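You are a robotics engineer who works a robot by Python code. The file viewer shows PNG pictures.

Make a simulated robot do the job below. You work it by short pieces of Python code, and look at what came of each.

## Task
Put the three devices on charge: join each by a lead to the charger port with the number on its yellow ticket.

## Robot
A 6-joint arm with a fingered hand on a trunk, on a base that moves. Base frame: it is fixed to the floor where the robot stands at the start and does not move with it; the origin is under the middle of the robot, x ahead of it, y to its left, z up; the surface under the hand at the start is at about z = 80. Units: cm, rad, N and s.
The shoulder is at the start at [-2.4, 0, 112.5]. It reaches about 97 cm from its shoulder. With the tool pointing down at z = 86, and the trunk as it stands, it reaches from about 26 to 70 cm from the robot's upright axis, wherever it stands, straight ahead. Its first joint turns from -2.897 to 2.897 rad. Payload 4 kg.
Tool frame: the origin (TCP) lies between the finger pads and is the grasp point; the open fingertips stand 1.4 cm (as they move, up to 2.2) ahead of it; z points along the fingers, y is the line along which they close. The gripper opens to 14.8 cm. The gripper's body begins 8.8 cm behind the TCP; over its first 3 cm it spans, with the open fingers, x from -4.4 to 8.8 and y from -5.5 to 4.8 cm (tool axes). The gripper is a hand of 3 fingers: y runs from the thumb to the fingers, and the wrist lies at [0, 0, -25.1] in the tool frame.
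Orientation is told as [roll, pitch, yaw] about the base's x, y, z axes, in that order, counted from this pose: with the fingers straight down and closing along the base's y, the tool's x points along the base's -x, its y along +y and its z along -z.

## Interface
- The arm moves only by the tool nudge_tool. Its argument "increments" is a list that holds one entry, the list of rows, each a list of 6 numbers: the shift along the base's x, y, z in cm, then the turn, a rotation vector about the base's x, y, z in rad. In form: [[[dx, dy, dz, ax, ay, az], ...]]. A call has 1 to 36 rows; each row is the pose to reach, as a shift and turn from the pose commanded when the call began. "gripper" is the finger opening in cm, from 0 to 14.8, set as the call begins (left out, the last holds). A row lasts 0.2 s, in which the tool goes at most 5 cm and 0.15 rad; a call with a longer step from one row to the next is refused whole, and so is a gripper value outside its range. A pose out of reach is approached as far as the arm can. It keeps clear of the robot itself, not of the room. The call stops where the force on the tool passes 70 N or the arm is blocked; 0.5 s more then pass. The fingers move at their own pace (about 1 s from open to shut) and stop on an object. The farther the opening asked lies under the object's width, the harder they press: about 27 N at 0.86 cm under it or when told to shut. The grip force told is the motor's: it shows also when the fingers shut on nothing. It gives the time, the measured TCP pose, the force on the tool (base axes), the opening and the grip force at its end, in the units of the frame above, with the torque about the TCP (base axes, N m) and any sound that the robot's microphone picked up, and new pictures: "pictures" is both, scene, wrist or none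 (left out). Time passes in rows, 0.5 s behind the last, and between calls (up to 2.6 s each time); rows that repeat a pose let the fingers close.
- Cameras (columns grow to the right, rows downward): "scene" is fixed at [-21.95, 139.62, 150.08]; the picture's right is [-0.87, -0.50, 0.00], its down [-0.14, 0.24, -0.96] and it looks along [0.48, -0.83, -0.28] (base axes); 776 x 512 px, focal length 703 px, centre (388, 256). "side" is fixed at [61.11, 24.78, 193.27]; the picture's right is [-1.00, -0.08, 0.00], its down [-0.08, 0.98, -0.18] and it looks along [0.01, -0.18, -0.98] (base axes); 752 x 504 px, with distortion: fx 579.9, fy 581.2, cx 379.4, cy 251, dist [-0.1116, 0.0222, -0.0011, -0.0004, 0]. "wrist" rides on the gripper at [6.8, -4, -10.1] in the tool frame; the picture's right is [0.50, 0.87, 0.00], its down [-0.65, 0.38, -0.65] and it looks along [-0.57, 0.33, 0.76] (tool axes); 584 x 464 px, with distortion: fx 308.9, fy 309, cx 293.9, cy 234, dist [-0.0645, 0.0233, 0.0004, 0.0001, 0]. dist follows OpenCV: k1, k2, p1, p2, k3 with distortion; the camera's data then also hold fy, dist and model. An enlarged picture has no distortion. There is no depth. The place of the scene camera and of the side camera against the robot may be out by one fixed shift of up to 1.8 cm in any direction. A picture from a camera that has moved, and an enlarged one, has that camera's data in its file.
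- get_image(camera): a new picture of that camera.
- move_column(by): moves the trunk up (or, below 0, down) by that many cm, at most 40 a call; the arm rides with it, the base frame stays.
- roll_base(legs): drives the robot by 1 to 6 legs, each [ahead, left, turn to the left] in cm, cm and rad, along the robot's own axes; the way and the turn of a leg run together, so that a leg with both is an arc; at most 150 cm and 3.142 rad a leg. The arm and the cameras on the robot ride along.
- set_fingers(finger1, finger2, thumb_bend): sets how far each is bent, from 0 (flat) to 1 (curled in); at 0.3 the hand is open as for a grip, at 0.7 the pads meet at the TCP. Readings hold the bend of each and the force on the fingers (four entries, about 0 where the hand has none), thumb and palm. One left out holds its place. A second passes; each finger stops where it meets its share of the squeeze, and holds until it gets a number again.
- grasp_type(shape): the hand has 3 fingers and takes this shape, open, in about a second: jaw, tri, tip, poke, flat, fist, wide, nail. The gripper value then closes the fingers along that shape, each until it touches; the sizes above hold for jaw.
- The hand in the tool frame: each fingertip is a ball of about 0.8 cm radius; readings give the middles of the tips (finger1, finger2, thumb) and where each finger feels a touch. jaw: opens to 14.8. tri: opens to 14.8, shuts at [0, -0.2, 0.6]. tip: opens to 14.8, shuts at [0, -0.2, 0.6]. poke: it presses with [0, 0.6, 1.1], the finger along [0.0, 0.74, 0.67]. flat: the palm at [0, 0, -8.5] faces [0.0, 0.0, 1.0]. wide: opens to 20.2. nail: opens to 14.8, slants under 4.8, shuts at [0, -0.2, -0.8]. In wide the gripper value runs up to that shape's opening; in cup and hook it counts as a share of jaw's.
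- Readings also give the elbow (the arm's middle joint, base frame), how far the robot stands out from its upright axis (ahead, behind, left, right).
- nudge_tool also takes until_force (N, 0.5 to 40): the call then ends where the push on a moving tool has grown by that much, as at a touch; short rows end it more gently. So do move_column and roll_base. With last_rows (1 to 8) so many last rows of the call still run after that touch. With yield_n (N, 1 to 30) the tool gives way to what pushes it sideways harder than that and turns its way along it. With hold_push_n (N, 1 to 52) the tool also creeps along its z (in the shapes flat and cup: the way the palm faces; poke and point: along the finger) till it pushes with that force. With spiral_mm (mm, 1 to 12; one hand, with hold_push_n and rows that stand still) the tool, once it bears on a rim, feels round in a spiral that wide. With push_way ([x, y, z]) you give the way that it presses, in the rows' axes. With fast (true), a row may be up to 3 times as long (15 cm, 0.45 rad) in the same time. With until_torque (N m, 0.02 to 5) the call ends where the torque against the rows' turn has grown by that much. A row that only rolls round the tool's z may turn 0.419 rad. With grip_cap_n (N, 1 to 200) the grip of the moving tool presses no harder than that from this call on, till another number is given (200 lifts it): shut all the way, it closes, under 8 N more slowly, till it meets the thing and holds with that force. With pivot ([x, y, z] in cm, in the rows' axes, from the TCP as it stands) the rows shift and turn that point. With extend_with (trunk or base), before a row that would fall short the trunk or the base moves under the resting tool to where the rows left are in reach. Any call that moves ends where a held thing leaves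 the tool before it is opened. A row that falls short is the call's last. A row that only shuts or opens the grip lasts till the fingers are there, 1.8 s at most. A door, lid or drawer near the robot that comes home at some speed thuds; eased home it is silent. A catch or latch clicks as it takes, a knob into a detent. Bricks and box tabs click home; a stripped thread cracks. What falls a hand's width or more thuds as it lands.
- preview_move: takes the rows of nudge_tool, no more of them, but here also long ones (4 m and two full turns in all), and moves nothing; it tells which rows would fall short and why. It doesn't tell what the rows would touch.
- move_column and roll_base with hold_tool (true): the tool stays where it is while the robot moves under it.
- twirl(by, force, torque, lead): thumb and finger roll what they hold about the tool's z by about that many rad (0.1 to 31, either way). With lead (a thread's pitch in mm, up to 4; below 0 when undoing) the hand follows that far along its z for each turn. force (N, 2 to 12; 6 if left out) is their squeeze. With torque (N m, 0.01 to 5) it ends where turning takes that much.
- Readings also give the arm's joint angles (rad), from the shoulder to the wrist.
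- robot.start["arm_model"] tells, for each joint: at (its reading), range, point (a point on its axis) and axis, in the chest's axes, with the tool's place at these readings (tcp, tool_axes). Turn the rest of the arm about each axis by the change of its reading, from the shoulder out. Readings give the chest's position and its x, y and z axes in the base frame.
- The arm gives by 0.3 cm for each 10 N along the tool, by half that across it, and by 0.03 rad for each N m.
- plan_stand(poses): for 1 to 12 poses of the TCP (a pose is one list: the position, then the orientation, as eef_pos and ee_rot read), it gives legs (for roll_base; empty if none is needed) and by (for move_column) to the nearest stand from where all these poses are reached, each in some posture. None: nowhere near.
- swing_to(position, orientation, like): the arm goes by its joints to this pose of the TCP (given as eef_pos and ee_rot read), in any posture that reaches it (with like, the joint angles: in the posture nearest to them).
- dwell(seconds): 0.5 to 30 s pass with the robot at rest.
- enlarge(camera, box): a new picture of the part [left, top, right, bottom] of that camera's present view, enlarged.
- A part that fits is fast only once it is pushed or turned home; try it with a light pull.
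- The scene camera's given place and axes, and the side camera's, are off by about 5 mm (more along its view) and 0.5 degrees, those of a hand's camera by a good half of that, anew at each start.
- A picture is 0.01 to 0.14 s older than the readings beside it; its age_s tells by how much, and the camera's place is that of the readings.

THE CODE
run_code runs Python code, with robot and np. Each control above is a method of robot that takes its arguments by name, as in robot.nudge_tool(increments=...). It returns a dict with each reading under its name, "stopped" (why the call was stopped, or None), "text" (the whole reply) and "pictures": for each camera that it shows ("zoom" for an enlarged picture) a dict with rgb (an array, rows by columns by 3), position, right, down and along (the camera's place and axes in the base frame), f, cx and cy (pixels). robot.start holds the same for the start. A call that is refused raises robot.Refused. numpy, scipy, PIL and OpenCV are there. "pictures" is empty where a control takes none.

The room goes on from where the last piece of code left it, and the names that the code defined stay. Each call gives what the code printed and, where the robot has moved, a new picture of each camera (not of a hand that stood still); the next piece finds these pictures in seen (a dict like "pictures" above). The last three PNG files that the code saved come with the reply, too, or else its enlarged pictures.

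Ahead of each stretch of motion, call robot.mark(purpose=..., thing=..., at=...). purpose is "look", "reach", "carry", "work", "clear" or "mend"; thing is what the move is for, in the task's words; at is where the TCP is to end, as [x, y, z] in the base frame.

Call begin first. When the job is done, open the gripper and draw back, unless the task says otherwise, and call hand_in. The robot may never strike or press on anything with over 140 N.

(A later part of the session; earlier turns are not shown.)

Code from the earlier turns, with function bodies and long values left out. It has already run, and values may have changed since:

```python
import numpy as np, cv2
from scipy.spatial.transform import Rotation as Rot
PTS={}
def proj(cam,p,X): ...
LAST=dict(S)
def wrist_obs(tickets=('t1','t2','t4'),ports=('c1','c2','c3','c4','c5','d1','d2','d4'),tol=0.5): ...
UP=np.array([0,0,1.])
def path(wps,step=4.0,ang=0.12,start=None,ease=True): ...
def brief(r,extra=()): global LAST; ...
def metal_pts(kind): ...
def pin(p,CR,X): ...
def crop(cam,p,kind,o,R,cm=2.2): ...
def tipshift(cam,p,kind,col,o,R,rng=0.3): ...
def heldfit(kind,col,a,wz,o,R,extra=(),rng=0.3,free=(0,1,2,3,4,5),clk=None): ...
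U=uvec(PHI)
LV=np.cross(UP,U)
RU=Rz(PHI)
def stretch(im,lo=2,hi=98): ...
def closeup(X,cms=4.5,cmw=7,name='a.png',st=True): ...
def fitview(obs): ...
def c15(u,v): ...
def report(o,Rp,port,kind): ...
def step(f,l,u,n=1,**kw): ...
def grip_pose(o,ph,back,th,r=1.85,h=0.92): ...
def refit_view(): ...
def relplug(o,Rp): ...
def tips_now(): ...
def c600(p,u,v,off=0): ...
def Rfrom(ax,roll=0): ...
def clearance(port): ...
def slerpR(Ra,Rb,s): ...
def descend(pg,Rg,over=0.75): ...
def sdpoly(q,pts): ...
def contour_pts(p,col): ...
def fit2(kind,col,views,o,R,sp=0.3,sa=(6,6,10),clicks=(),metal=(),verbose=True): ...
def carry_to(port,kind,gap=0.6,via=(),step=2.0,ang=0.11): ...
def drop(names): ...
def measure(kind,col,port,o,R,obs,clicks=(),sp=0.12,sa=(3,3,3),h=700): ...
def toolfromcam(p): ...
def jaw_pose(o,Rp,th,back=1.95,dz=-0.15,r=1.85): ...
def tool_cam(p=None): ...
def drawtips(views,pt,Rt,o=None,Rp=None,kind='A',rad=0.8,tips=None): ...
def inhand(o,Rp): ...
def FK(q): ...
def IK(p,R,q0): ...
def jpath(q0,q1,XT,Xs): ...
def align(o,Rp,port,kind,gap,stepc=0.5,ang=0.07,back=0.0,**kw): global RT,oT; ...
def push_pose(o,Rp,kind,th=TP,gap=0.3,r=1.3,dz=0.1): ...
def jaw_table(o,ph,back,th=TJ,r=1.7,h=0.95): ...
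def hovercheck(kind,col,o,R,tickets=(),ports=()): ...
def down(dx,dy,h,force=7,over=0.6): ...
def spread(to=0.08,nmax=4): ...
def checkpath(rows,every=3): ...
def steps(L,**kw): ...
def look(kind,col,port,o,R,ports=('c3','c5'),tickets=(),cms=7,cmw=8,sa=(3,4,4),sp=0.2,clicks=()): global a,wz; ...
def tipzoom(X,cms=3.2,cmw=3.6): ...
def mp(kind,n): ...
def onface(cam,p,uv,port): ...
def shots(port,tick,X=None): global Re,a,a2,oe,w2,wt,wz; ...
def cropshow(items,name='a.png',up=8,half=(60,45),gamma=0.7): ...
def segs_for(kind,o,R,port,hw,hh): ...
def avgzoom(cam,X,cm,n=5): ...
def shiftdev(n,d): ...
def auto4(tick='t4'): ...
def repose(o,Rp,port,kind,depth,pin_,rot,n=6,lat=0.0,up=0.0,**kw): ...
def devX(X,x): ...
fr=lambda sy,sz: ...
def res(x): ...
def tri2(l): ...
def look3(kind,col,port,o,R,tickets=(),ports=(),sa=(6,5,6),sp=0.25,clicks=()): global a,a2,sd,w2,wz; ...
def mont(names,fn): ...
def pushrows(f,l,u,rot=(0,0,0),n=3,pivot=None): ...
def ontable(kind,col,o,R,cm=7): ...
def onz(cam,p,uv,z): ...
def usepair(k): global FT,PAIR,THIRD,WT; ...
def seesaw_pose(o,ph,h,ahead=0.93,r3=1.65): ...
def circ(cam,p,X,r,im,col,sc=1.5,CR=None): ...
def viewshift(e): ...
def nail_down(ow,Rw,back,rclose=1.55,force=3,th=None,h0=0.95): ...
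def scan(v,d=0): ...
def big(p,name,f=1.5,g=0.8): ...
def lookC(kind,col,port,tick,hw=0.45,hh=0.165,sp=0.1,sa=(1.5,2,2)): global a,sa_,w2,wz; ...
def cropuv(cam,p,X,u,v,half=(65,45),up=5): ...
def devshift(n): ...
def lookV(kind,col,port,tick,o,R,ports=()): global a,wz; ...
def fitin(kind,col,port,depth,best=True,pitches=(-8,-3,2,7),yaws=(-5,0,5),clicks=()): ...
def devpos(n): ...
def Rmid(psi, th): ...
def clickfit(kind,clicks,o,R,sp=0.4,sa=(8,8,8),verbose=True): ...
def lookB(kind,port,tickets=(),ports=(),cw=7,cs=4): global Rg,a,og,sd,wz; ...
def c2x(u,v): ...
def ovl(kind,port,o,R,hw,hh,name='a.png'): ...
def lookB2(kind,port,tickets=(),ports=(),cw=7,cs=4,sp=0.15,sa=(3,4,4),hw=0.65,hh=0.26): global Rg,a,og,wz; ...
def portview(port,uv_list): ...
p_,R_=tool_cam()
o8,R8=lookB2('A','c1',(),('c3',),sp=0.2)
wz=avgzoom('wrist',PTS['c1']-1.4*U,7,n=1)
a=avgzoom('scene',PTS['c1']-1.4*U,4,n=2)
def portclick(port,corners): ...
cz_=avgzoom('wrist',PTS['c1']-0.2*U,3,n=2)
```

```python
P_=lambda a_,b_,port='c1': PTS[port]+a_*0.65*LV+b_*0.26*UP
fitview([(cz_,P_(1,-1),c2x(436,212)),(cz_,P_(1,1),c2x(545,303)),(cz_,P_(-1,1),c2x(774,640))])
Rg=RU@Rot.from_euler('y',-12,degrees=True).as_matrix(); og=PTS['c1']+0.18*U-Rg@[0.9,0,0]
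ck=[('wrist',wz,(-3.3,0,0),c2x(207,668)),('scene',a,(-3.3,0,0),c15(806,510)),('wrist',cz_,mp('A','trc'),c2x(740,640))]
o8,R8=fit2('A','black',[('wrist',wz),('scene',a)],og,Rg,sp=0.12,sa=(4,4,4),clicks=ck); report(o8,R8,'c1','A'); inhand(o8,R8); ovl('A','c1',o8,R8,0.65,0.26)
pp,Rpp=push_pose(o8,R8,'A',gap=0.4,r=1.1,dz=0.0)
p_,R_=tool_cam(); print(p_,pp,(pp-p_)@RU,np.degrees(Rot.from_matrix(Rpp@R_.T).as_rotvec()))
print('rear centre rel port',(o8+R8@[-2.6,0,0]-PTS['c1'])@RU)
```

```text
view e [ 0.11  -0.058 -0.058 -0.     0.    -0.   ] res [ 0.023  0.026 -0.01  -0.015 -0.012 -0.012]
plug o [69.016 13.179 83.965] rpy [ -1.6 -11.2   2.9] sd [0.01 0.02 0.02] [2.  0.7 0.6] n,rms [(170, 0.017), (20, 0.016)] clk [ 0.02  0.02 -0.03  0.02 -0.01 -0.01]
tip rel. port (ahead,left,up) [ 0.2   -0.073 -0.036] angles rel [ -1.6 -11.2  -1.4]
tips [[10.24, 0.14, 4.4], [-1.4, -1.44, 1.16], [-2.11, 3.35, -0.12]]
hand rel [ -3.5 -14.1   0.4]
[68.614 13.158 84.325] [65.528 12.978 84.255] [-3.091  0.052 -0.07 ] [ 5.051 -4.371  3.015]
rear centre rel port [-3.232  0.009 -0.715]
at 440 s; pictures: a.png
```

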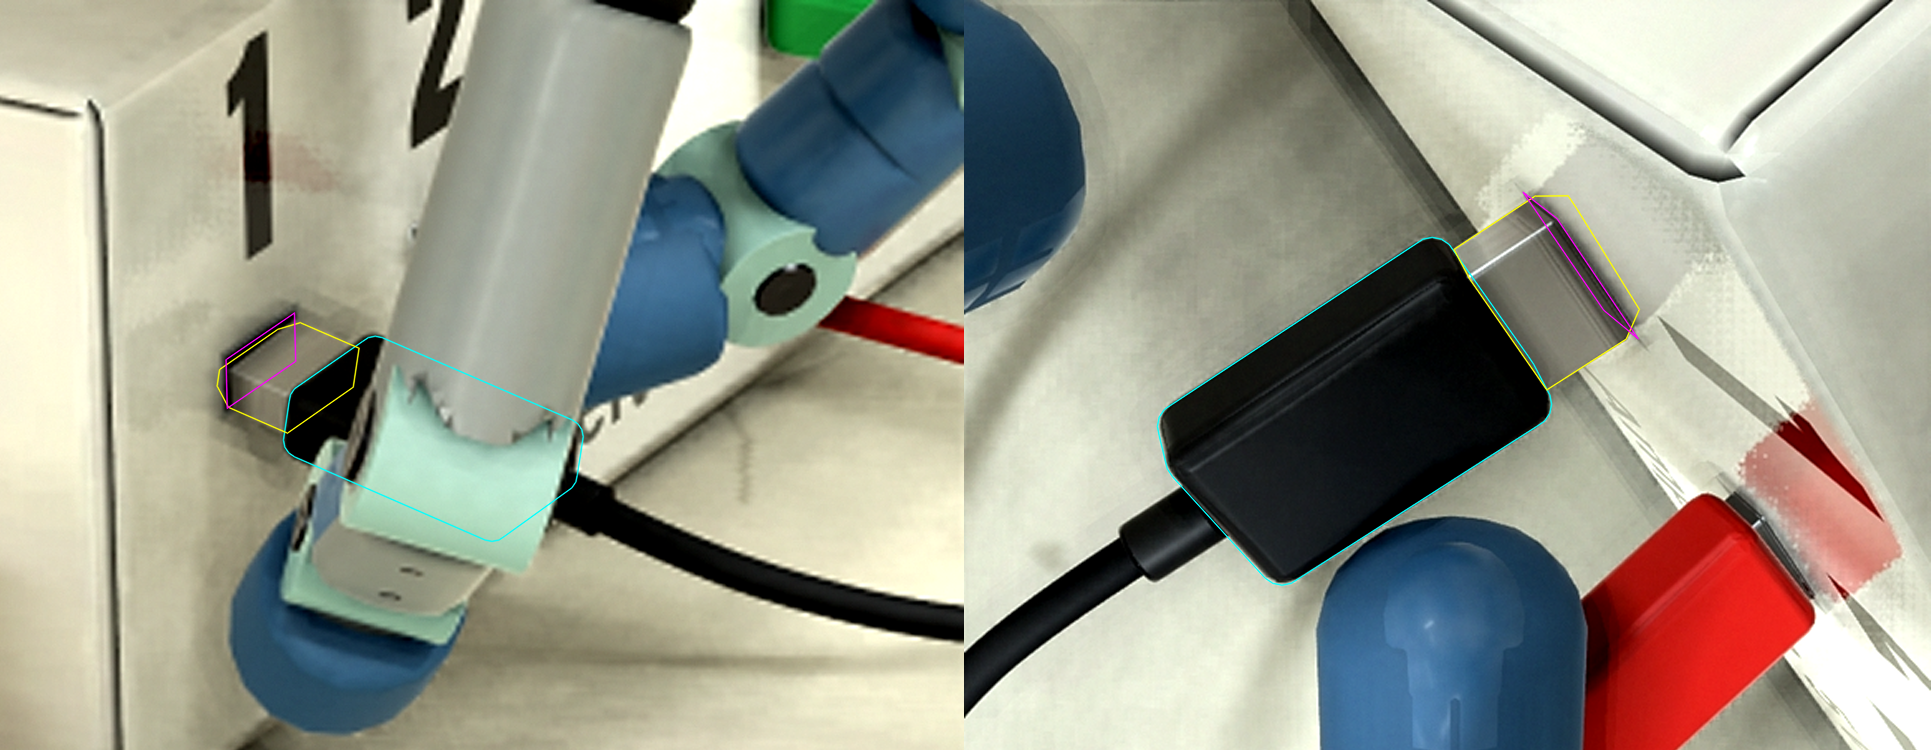

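```python
pp,Rpp=push_pose(o8,R8,'A',gap=0.4,r=1.1,dz=-0.2)
p_,R_=tool_cam()
robot.mark(purpose="reach",thing="rear of the black lead's large plug",at=[float(x) for x in pp])
rows=path([(p_-0.08*LV+0.6*UP-0.25*U,R_),(pp+1.5*UP,Rpp)],step=1.1,ang=0.06,start=(p_,R_)); print(len(rows))
for r_ in rows:
    Rr=Rot.from_rotvec(r_[3:]).as_matrix()@R_; print(np.round((p_+r_[:3]+np.array(LAST['fingertips'])[1:]@Rr.T-PTS['c1'])@RU,2).tolist())
r=brief(robot.nudge_tool(increments=[rows],grip_cap_n=200))
r=brief(robot.set_fingers(finger2=0.65,thumb_bend=0.63))
a,wz=closeup(PTS['c1']-2.2*U,cms=7,cmw=10)
wrist_obs((),('c3','c5')); refit_view()
o9,R9=fit2('A','black',[('wrist',wz),('scene',a)],o8,R8,sp=0.1,sa=(3,3,3)); report(o9,R9,'c1','A'); inhand(o9,R9)
```

```text
6
[[-2.42, -1.46, 1.02], [-2.73, 3.29, -0.5]]
[[-2.88, -1.5, 1.49], [-3.2, 3.25, -0.02]]
[[-3.69, -1.51, 1.71], [-4.04, 3.28, 0.29]]
[[-4.53, -1.49, 1.75], [-4.92, 3.32, 0.46]]
[[-5.12, -1.47, 1.73], [-5.55, 3.36, 0.53]]
[[-5.37, -1.46, 1.71], [-5.82, 3.38, 0.55]]
{'t': 442.1, 'eef_pos': [65.51, 13.16, 85.68], 'ee_rot': [0.277, 0.452, -2.479], 'contact_force': [1.3, -0.3, 0.4], 'wrist_torque': [-0.01, -0.01, -0.04], 'gripper_force': 0.0, 'bend': [0.03, 0.71, 0.37], 'finger forces': [0.1, 0.0, 0.1, 0.1, 0.0, 0.0], 'fingertips': [[9.72, 5.6, -1.28], [-1.49, 0.84, -0.88], [-0.02, -7.27, 0.58]]}
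{'t': 443.3, 'eef_pos': [65.51, 13.16, 85.66], 'ee_rot': [0.277, 0.452, -2.479], 'contact_force': [0.1, -0.2, -0.3], 'mean force': [0.02, 0.18, 0.11], 'wrist_torque': [0.0, -0.01, 0.02], 'gripper_force': 0.0, 'bend': [0.03, 0.67, 0.62], 'finger forces': [0.0, 0.1, 0.0, 0.0, 0.0, 0.0], 'fingertips': [[9.72, 5.6, -1.28], [-1.16, 0.67, 0.34], [-0.04, -2.09, 0.64]]}
[('c3', array([-0.07,  0.  ]), np.float64(1.01)), ('c5', array([-0.08, -0.04]), np.float64(0.94))]
view e [ 0.012  0.044  0.092 -0.001 -0.    -0.   ] res [-0.002 -0.009  0.002  0.009]
plug o [69.025 13.107 83.971] rpy [ -1.7 -10.7   8.2] sd [0.01 0.01 0.01] [1.7 0.9 0.7] n,rms [(127, 0.016), (118, 0.006)] clk []
tip rel. port (ahead,left,up) [ 0.204 -0.064 -0.038] angles rel [ -1.7 -10.7   3.9]
tips [[7.23, -0.45, 7.24], [-3.5, -0.79, 1.76], [-3.58, 2.18, 1.4]]
hand rel [  1.3 -19.3  -4.3]
at 443 s; pictures: scene, wrist, side, s.png, w.png
```

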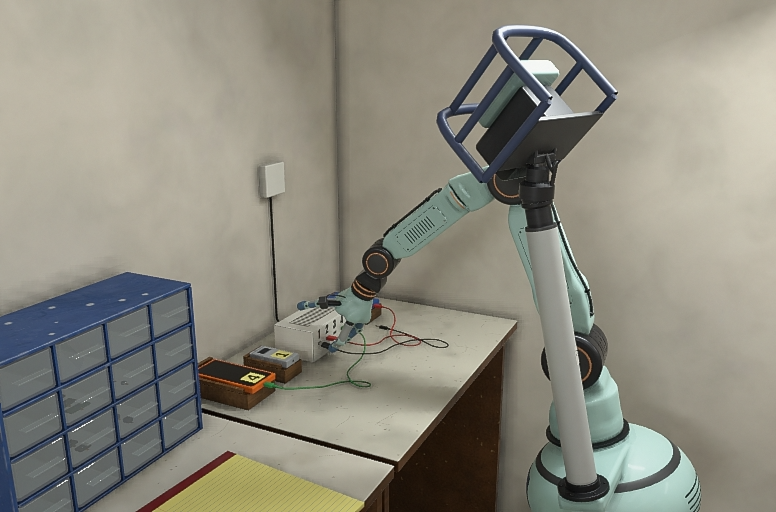

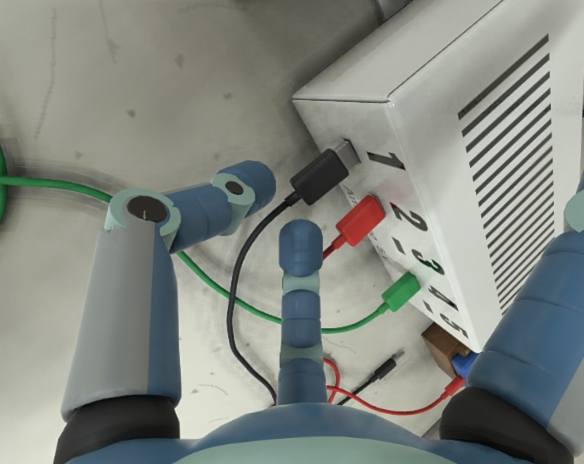

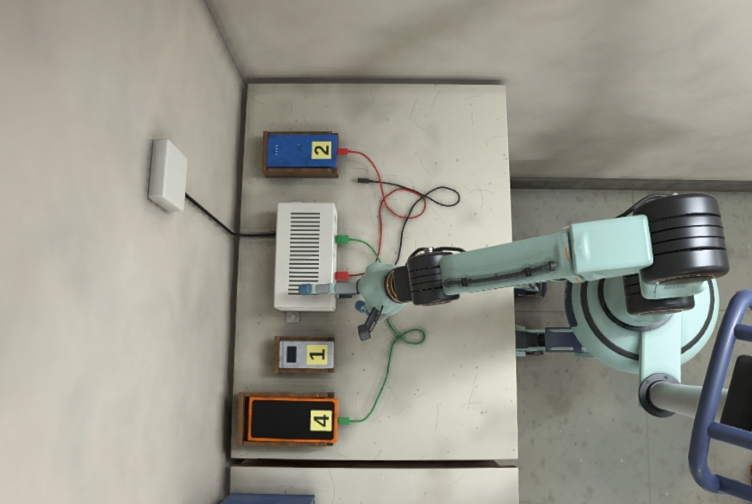

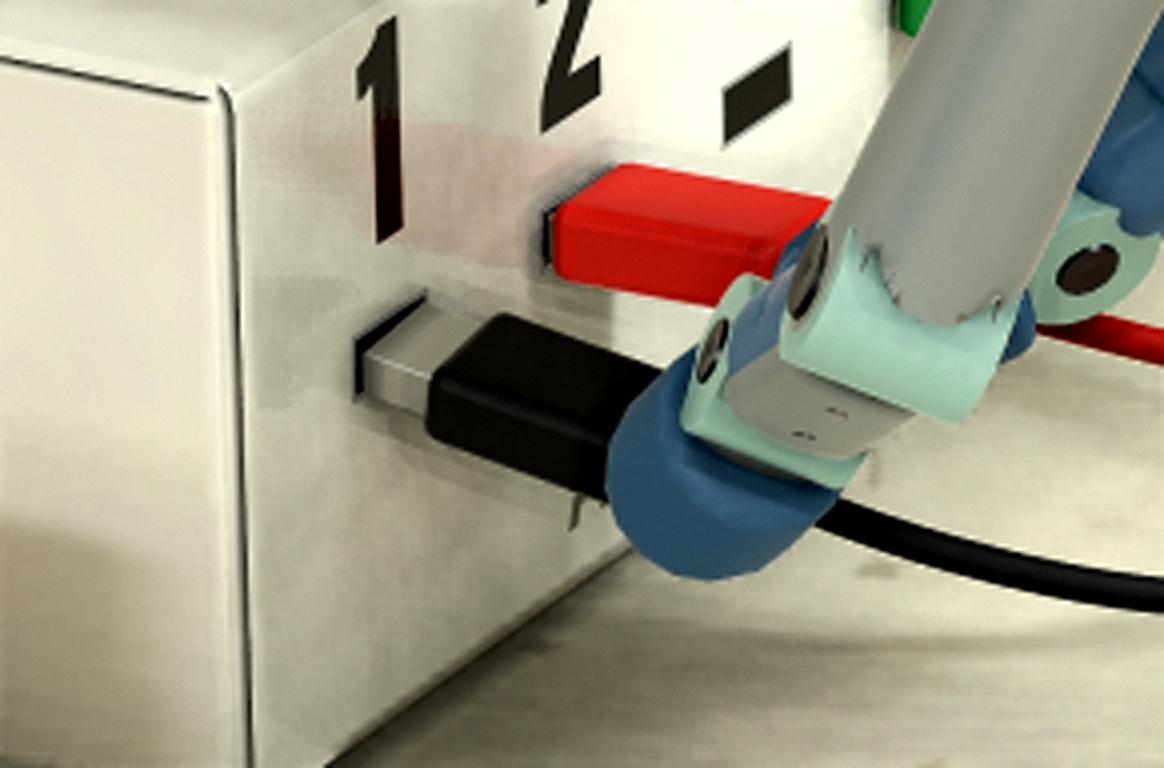

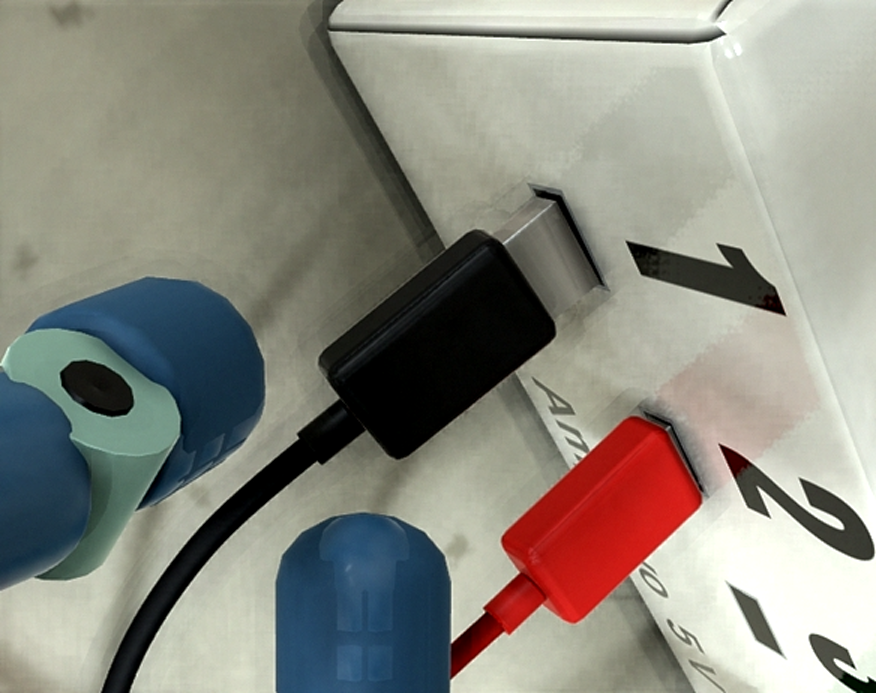

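```python
pp,Rpp=push_pose(o9,R9,'A',gap=0.4,r=1.1,dz=-0.2); pp=pp-0.06*LV
p_,R_=tool_cam(); print((pp-p_)@RU)
d_=(pp-p_)@RU
r=steps([(d_[0]*0.6,d_[1]*0.8,d_[2]*0.2),(d_[0],d_[1],d_[2]*0.55),(d_[0],d_[1],d_[2]*0.88),(d_[0],d_[1],d_[2])])
a,wz=closeup(PTS['c1']-2.2*U,cms=7,cmw=10)
wrist_obs((),('c3','c5')); refit_view()
o9,R9=fit2('A','black',[('wrist',wz),('scene',a)],o9,R9,sp=0.1,sa=(3,3,3)); report(o9,R9,'c1','A'); inhand(o9,R9)
pp,Rpp=push_pose(o9,R9,'A',gap=0.4,r=1.1,dz=-0.2); p_,R_=tool_cam(); print((pp-p_)@RU)
```

```text
[-0.195 -0.401 -1.622]
{'t': 444.4, 'eef_pos': [65.4, 12.49, 84.16], 'ee_rot': [0.277, 0.452, -2.48], 'contact_force': [0.2, -0.2, 0.0], 'wrist_torque': [-0.02, -0.02, -0.01], 'gripper_force': 0.1, 'bend': [0.03, 0.65, 0.62], 'finger forces': [0.0, 0.1, 0.0, 0.0, 0.1, 0.0], 'fingertips': [[9.72, 5.6, -1.28], [-1.52, 0.99, 0.56], [-0.04, -2.09, 0.64]]}
[('c3', array([-0.16,  0.09]), np.float64(1.0)), ('c5', array([-0.15,  0.07]), np.float64(0.91))]
view e [ 0.146  0.035  0.07   0.    -0.    -0.   ] res [ 0.008 -0.005 -0.005  0.003]
plug o [68.988 13.176 84.008] rpy [ -1.6 -10.7   8.3] sd [0.01 0.01 0.01] [1.6 0.6 0.6] n,rms [(126, 0.01), (166, 0.01)] clk []
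tip rel. port (ahead,left,up) [ 0.171  0.008 -0.   ] angles rel [ -1.6 -10.7   4. ]
tips [[6.63, -0.8, 5.79], [-4.2, -1.57, 0.04], [-4.18, 1.84, -0.05]]
hand rel [  1.2 -19.3  -4.3]
[ 0.103  0.066 -0.096]
at 444 s; pictures: scene, wrist, side, s.png, w.png
```

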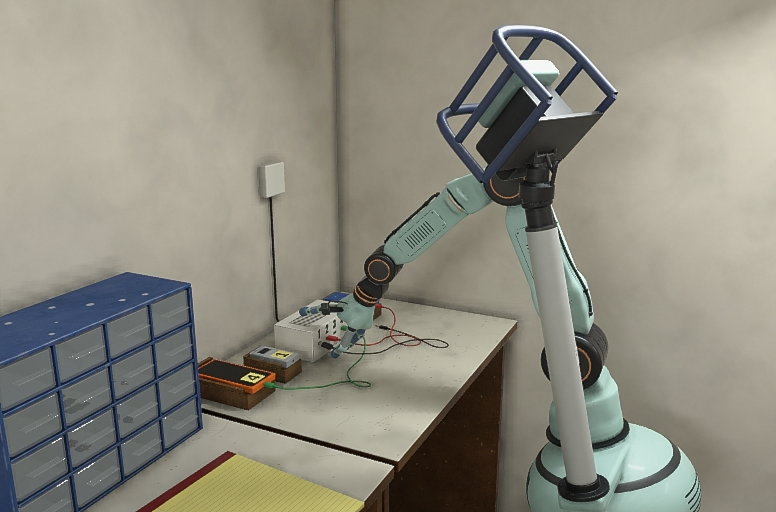

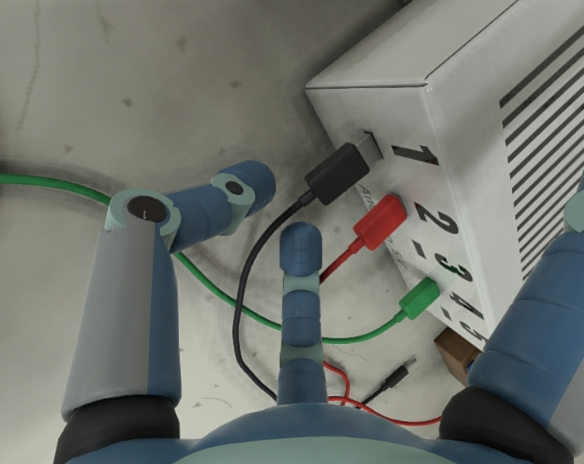

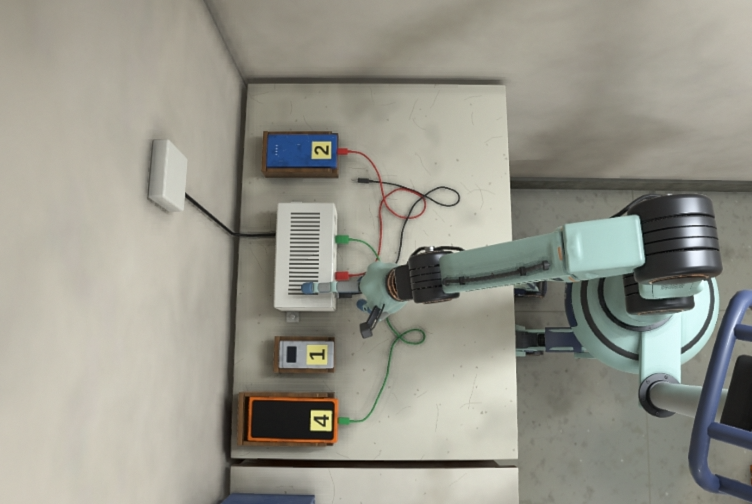

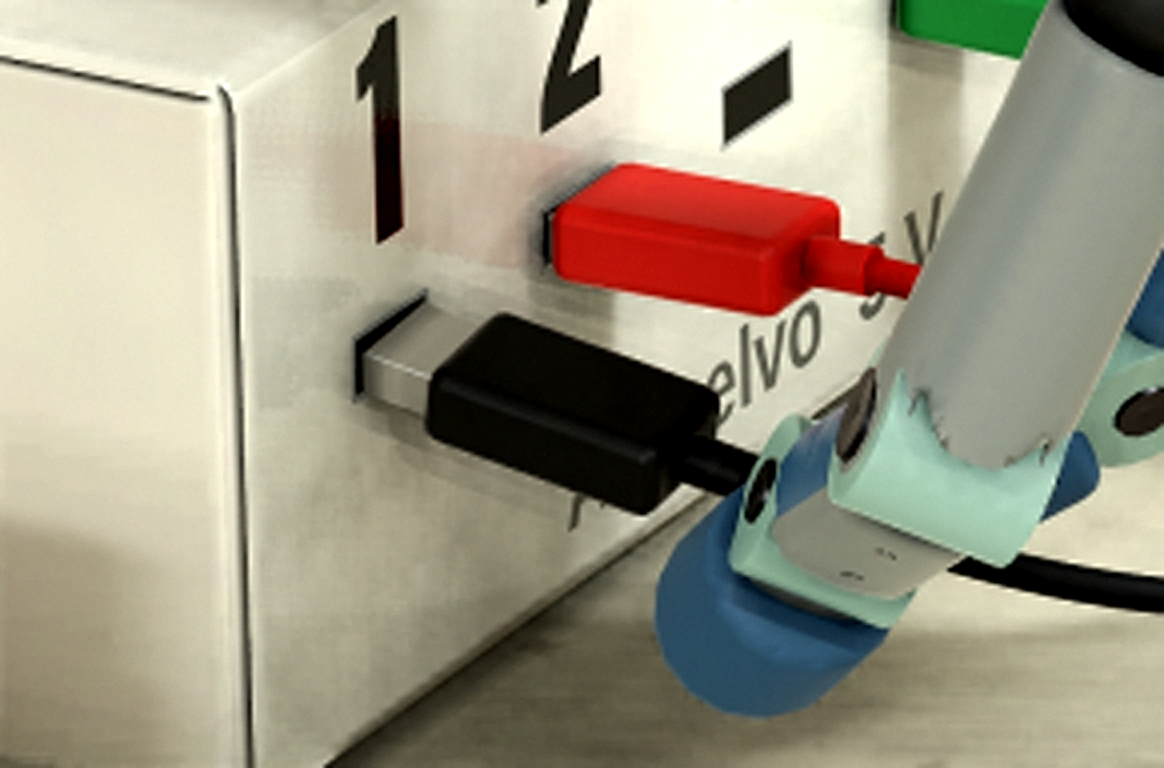

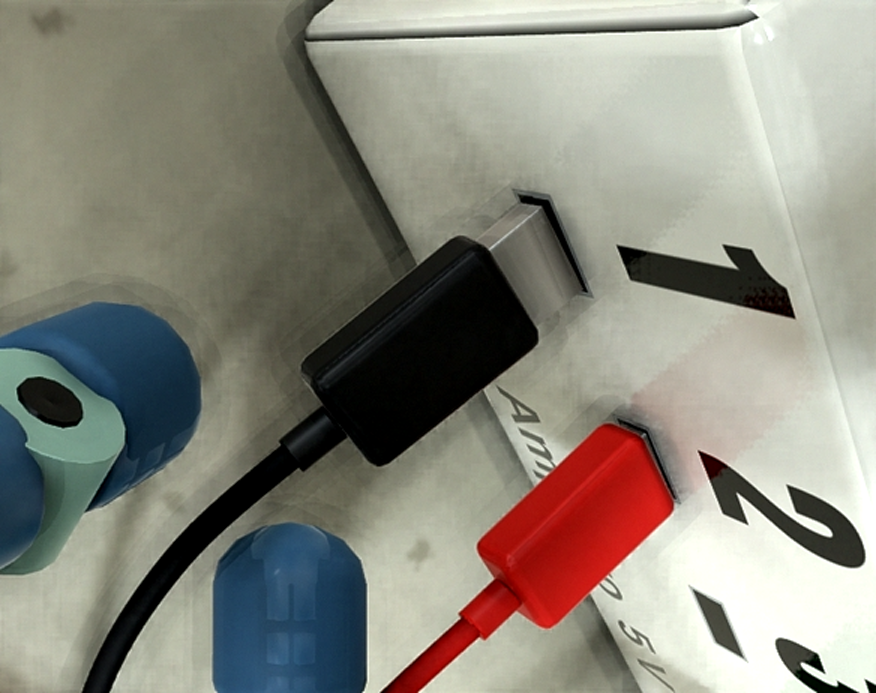

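```python
robot.mark(purpose="work",thing="press the black lead's large plug home in port 1",at=[float(x) for x in pp+1.4*U+[0,0,0.7]])
r=brief(robot.set_fingers(finger2=0.685,thumb_bend=0.685))
r=steps([(0.15,0.0,-0.05),(0.32,0.0,-0.06),(0.48,0.02,-0.03),(0.6,0.06,0.08)])
def lookA(o,R,port='c1',ports=('c3','c5'),tickets=(),kind='A',sp=0.15,sa=(3,4,4)):
    global a,wz
    robot.get_image(camera='wrist')
    a,wz=closeup(PTS[port]-2.2*U,cms=7,cmw=9)
    wrist_obs(tickets,ports); refit_view()
    o_,R_2=fit2(kind,'black',[('wrist',wz),('scene',a)],o,R,sp=sp,sa=sa); report(o_,R_2,port,kind); inhand(o_,R_2)
    return o_,R_2
o9,R9=lookA(o9,R9)
```

```text
{'t': 445.3, 'eef_pos': [65.4, 12.5, 84.17], 'ee_rot': [0.278, 0.448, -2.481], 'contact_force': [0.2, -1.0, 0.6], 'mean force': [-0.03, -0.27, 0.14], 'wrist_torque': [-0.02, 0.03, -0.04], 'gripper_force': 0.1, 'bend': [0.03, 0.68, 0.68], 'finger forces': [0.1, 0.0, 0.0, 0.0, 0.0, 0.1], 'fingertips': [[9.72, 5.6, -1.28], [-0.94, 0.52, 0.61], [0.01, -1.06, 0.56]]}
{'t': 446.5, 'eef_pos': [65.91, 12.7, 84.2], 'ee_rot': [0.278, 0.448, -2.481], 'contact_force': [-0.4, 0.1, -1.0], 'wrist_torque': [0.02, -0.02, 0.03], 'gripper_force': 0.0, 'bend': [0.03, 0.68, 0.68], 'finger forces': [0.0, 0.0, 0.1, 0.1, 0.2, 0.0], 'fingertips': [[9.72, 5.6, -1.28], [-0.94, 0.52, 0.61], [-0.01, -1.27, 0.57]], 'touch': [None, None, [0.46, -0.74, 0.72]]}
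[('c3', array([-0.11,  0.18]), np.float64(1.0)), ('c5', array([-0.11,  0.19]), np.float64(0.92))]
view e [ 0.193  0.065 -0.023  0.001  0.     0.001] res [ 0.005 -0.001 -0.003 -0.003]
plug o [68.945 13.201 84.027] rpy [ -0.9 -10.8   8.5] sd [0.02 0.01 0.01] [1.6 0.8 0.8] n,rms [(123, 0.007), (132, 0.006)] clk []
tip rel. port (ahead,left,up) [0.13 0.04 0.02] angles rel [ -0.9 -10.8   4.2]
tips [[7.27, -0.73, 5.72], [-3.27, -0.87, 0.07], [-3.22, 1.15, 0.09]]
touch [[-2.55, 0.88, 0.16]]
hand rel [  0.2 -19.1  -4.3]
at 447 s; pictures: scene, wrist, side, s.png, w.png
```

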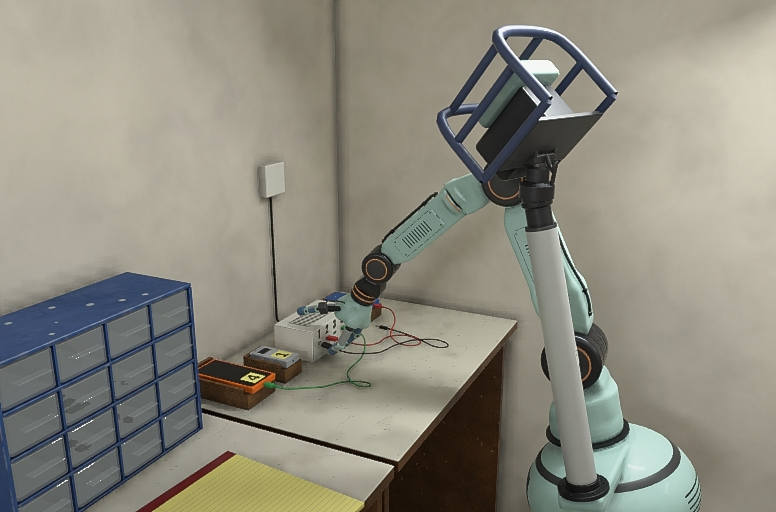

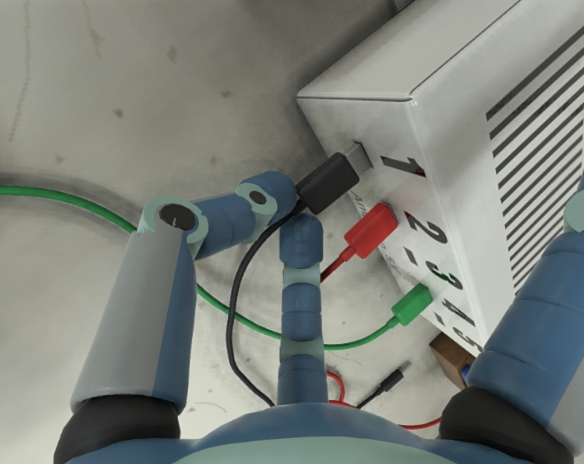

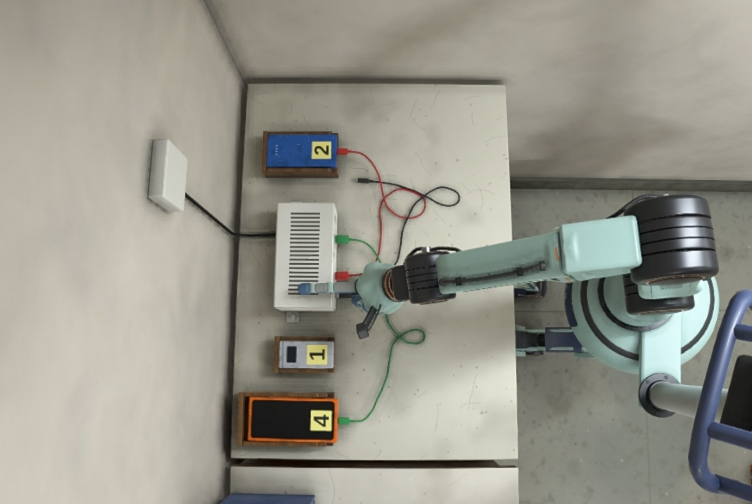

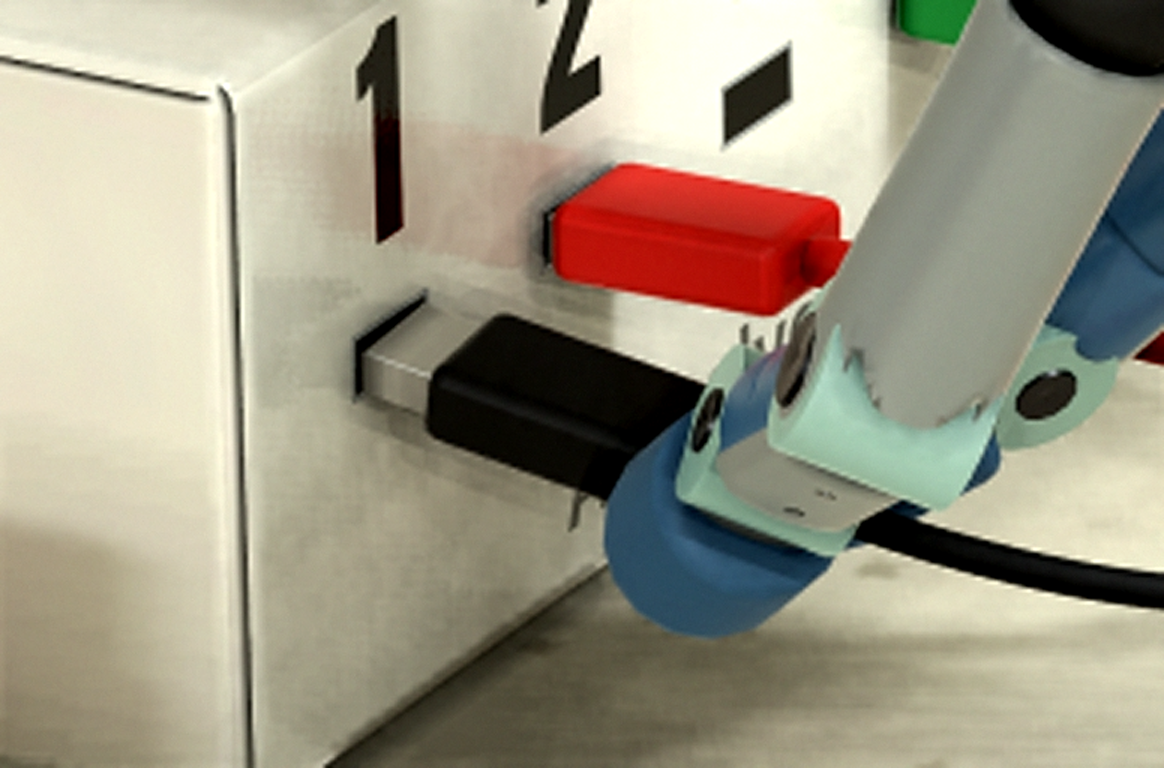

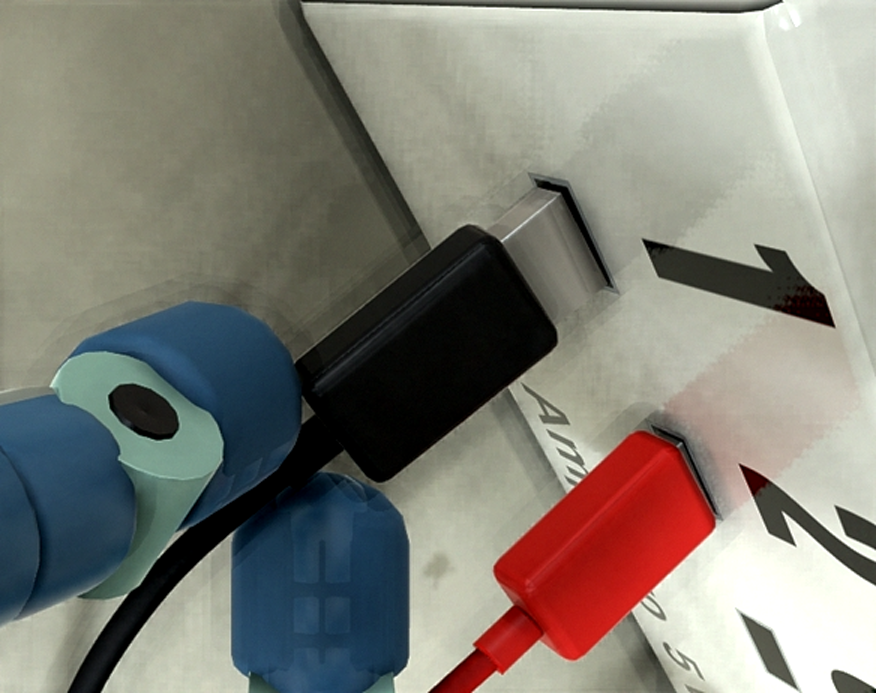

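```python
r=steps([(0.14,0.01,0.03),(0.26,0.04,0.12),(0.37,0.08,0.25),(0.48,0.12,0.38),(0.58,0.15,0.48)])
Rg=slerpR(R9,RU,0.6); og=PTS['c1']+0.28*U-Rg@[0.9,0,0]
o9,R9=lookA(og,Rg)
```

```text
{'t': 448.0, 'eef_pos': [66.24, 12.86, 84.51], 'ee_rot': [0.276, 0.446, -2.479], 'contact_force': [-5.1, -0.1, -1.2], 'wrist_torque': [-0.02, 0.07, 0.04], 'gripper_force': 3.3, 'bend': [0.03, 0.68, 0.67], 'finger forces': [0.0, 1.8, 0.0, 0.0, 4.5, 0.0], 'fingertips': [[9.72, 5.6, -1.28], [-0.94, 0.52, 0.61], [0.09, -1.13, 0.52]], 'touch': [None, [-0.39, 0.59, 0.78], [0.42, -0.71, 0.64]]}
[('c3', array([-0.07,  0.1 ]), np.float64(0.99)), ('c5', array([-0.08,  0.08]), np.float64(0.92))]
view e [ 0.09   0.069  0.02  -0.    -0.     0.   ] res [-0.    -0.005  0.001  0.003]
plug o [69.055 13.212 84.098] rpy [ 2.2 -4.7  5. ] sd [0.02 0.01 0.01] [1.5 0.9 0.9] n,rms [(115, 0.007), (115, 0.005)] clk []
tip rel. port (ahead,left,up) [ 0.255 -0.011 -0.004] angles rel [ 2.2 -4.7  0.7]
tips [[6.89, 0.2, 6.66], [-2.98, -0.87, -0.0], [-2.94, 1.07, 0.03]]
touch [[-2.45, -0.66, 0.05], [-2.44, 0.87, 0.14]]
hand rel [ -2.3 -25.1   0.4]
at 448 s; pictures: scene, wrist, side, s.png, w.png
```

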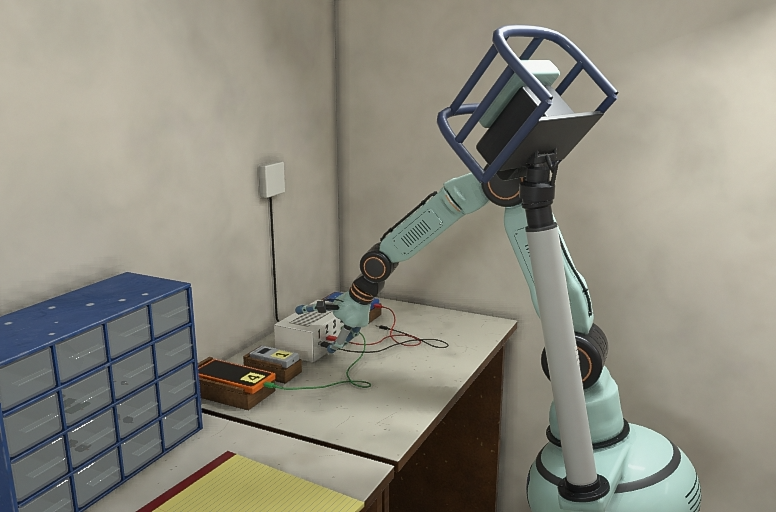

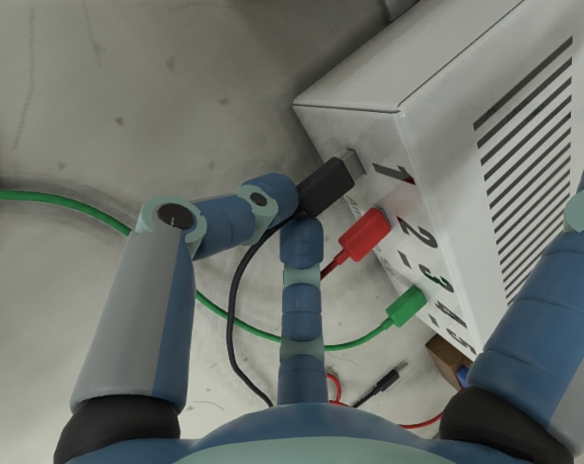

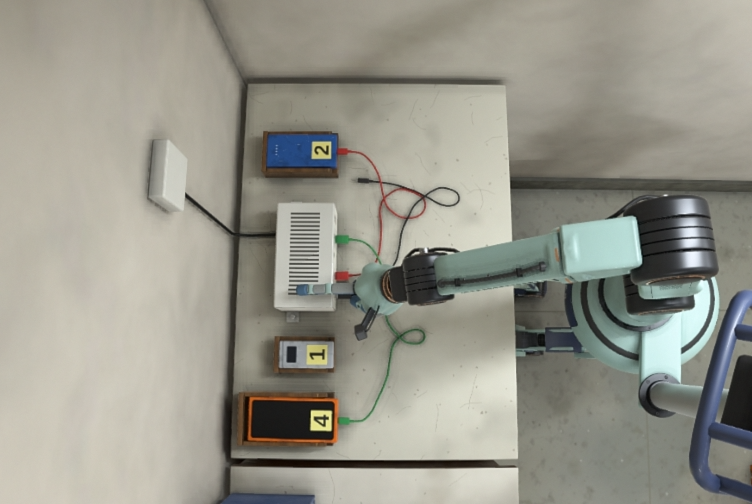

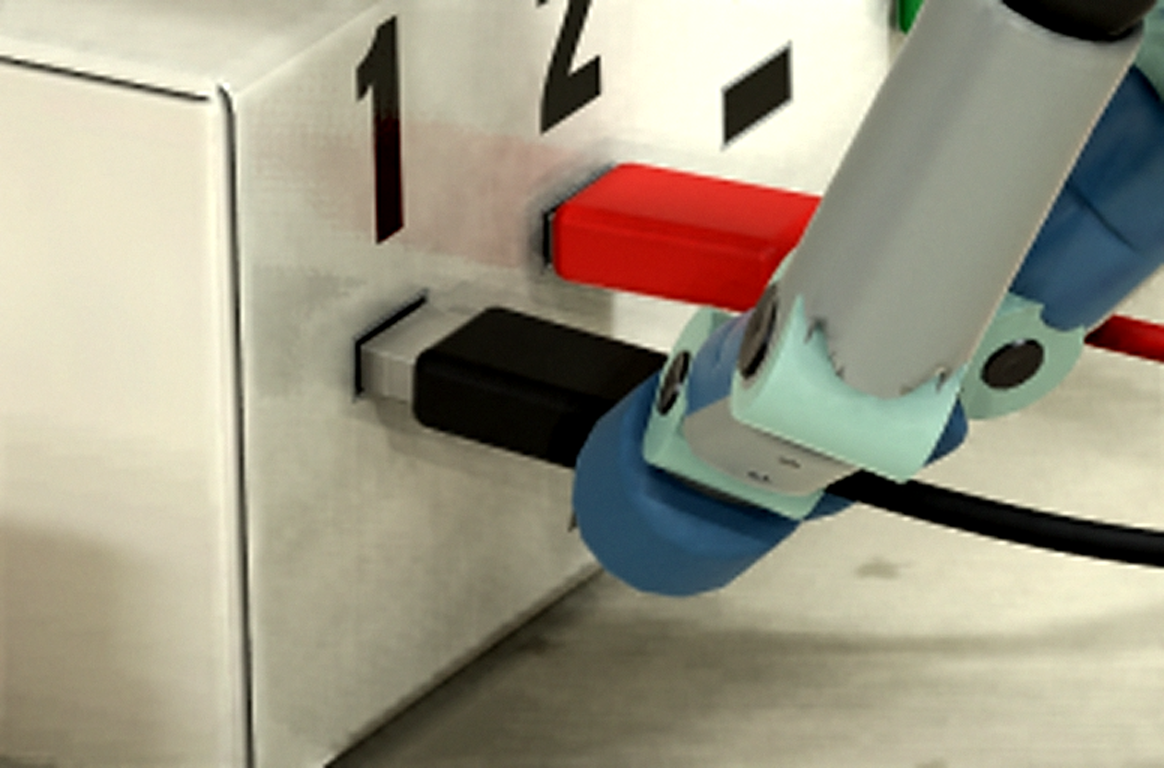

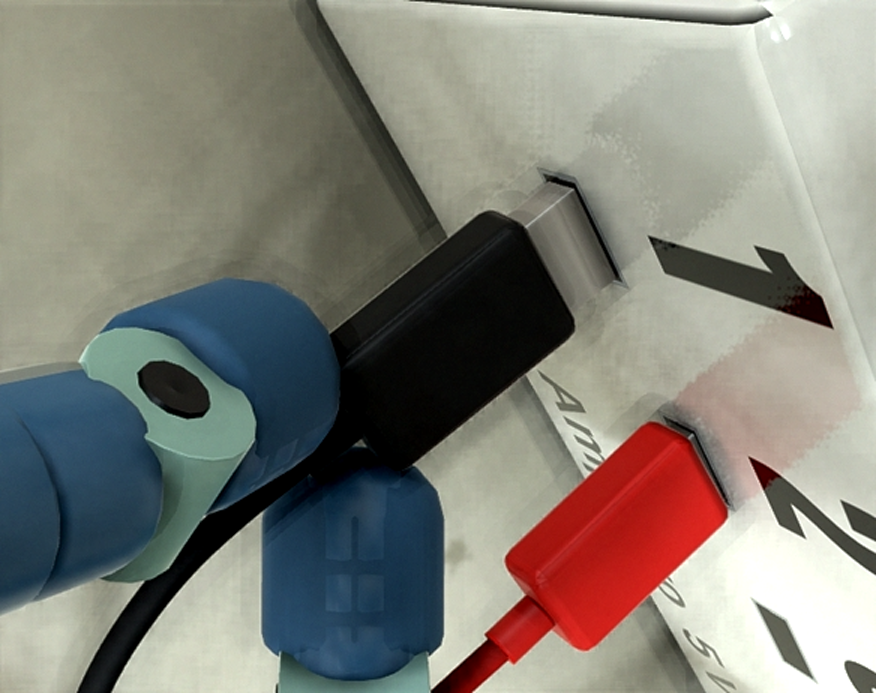

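```python
def extra(r): print('OTHER:',[(k,r[k]) for k in r if k not in ('stopped','text','t','eef_pos','ee_rot','contact_force','mean force','wrist_torque','gripper_width','gripper_force','shape','bend','finger forces','fingertips','touch','joint angles','elbow',"joints allow a turn about the tool's z of",'trunk travel left (down, up)','robot x, y, heading','stands out','chest position','chest axes','pictures')])
r=steps([(0.14*i,0.0,min(0.06*i,0.22)) for i in range(1,10)]); extra(r)
og=PTS['c1']-0.25*U
o9,R9=lookA(og,RU,sp=0.2)
```

```text
{'t': 449.7, 'eef_pos': [66.45, 13.11, 84.62], 'ee_rot': [0.271, 0.436, -2.474], 'contact_force': [-5.8, 3.1, -1.5], 'wrist_torque': [0.03, 0.02, 0.04], 'gripper_force': 2.8, 'bend': [0.03, 0.68, 0.69], 'finger forces': [0.0, 0.0, 0.0, 0.0, 6.3, 0.0], 'fingertips': [[9.72, 5.6, -1.28], [-1.12, 0.62, 0.64], [0.05, -0.15, 0.08]], 'touch': [None, None, [0.36, -0.01, 0.23]], 'stopped': 'stopped in row 7: the held thing left the tool; the commanded pose is now the measured one'}
  >> stopped in row 7: the held thing left the tool; the commanded pose is now the measured one
OTHER: [('stopped in row 7', 'the held thing left the tool; the commanded pose is now the measured one')]
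[('c3', array([-0.19,  0.07]), np.float64(0.93)), ('c5', array([-0.2 ,  0.04]), np.float64(0.84))]
view e [ 0.15   0.045  0.109 -0.001 -0.     0.   ] res [ 0.002 -0.007  0.002  0.005]
plug o [69.543 13.231 84.231] rpy [ 2.   5.6 11.4] sd [0.02 0.01 0.01] [1.4 0.7 0.9] n,rms [(120, 0.009), (128, 0.007)] clk []
tip rel. port (ahead,left,up) [ 0.735  0.071 -0.032] angles rel [2.  5.6 7.1]
tips [[5.55, -0.28, 7.58], [-3.19, -0.59, -0.77], [-2.85, 0.65, 0.02]]
touch [[-2.48, 0.64, 0.09]]
hand rel [ -1.6 -34.9  -5.6]
at 450 s; pictures: scene, wrist, side, s.png, w.png
```

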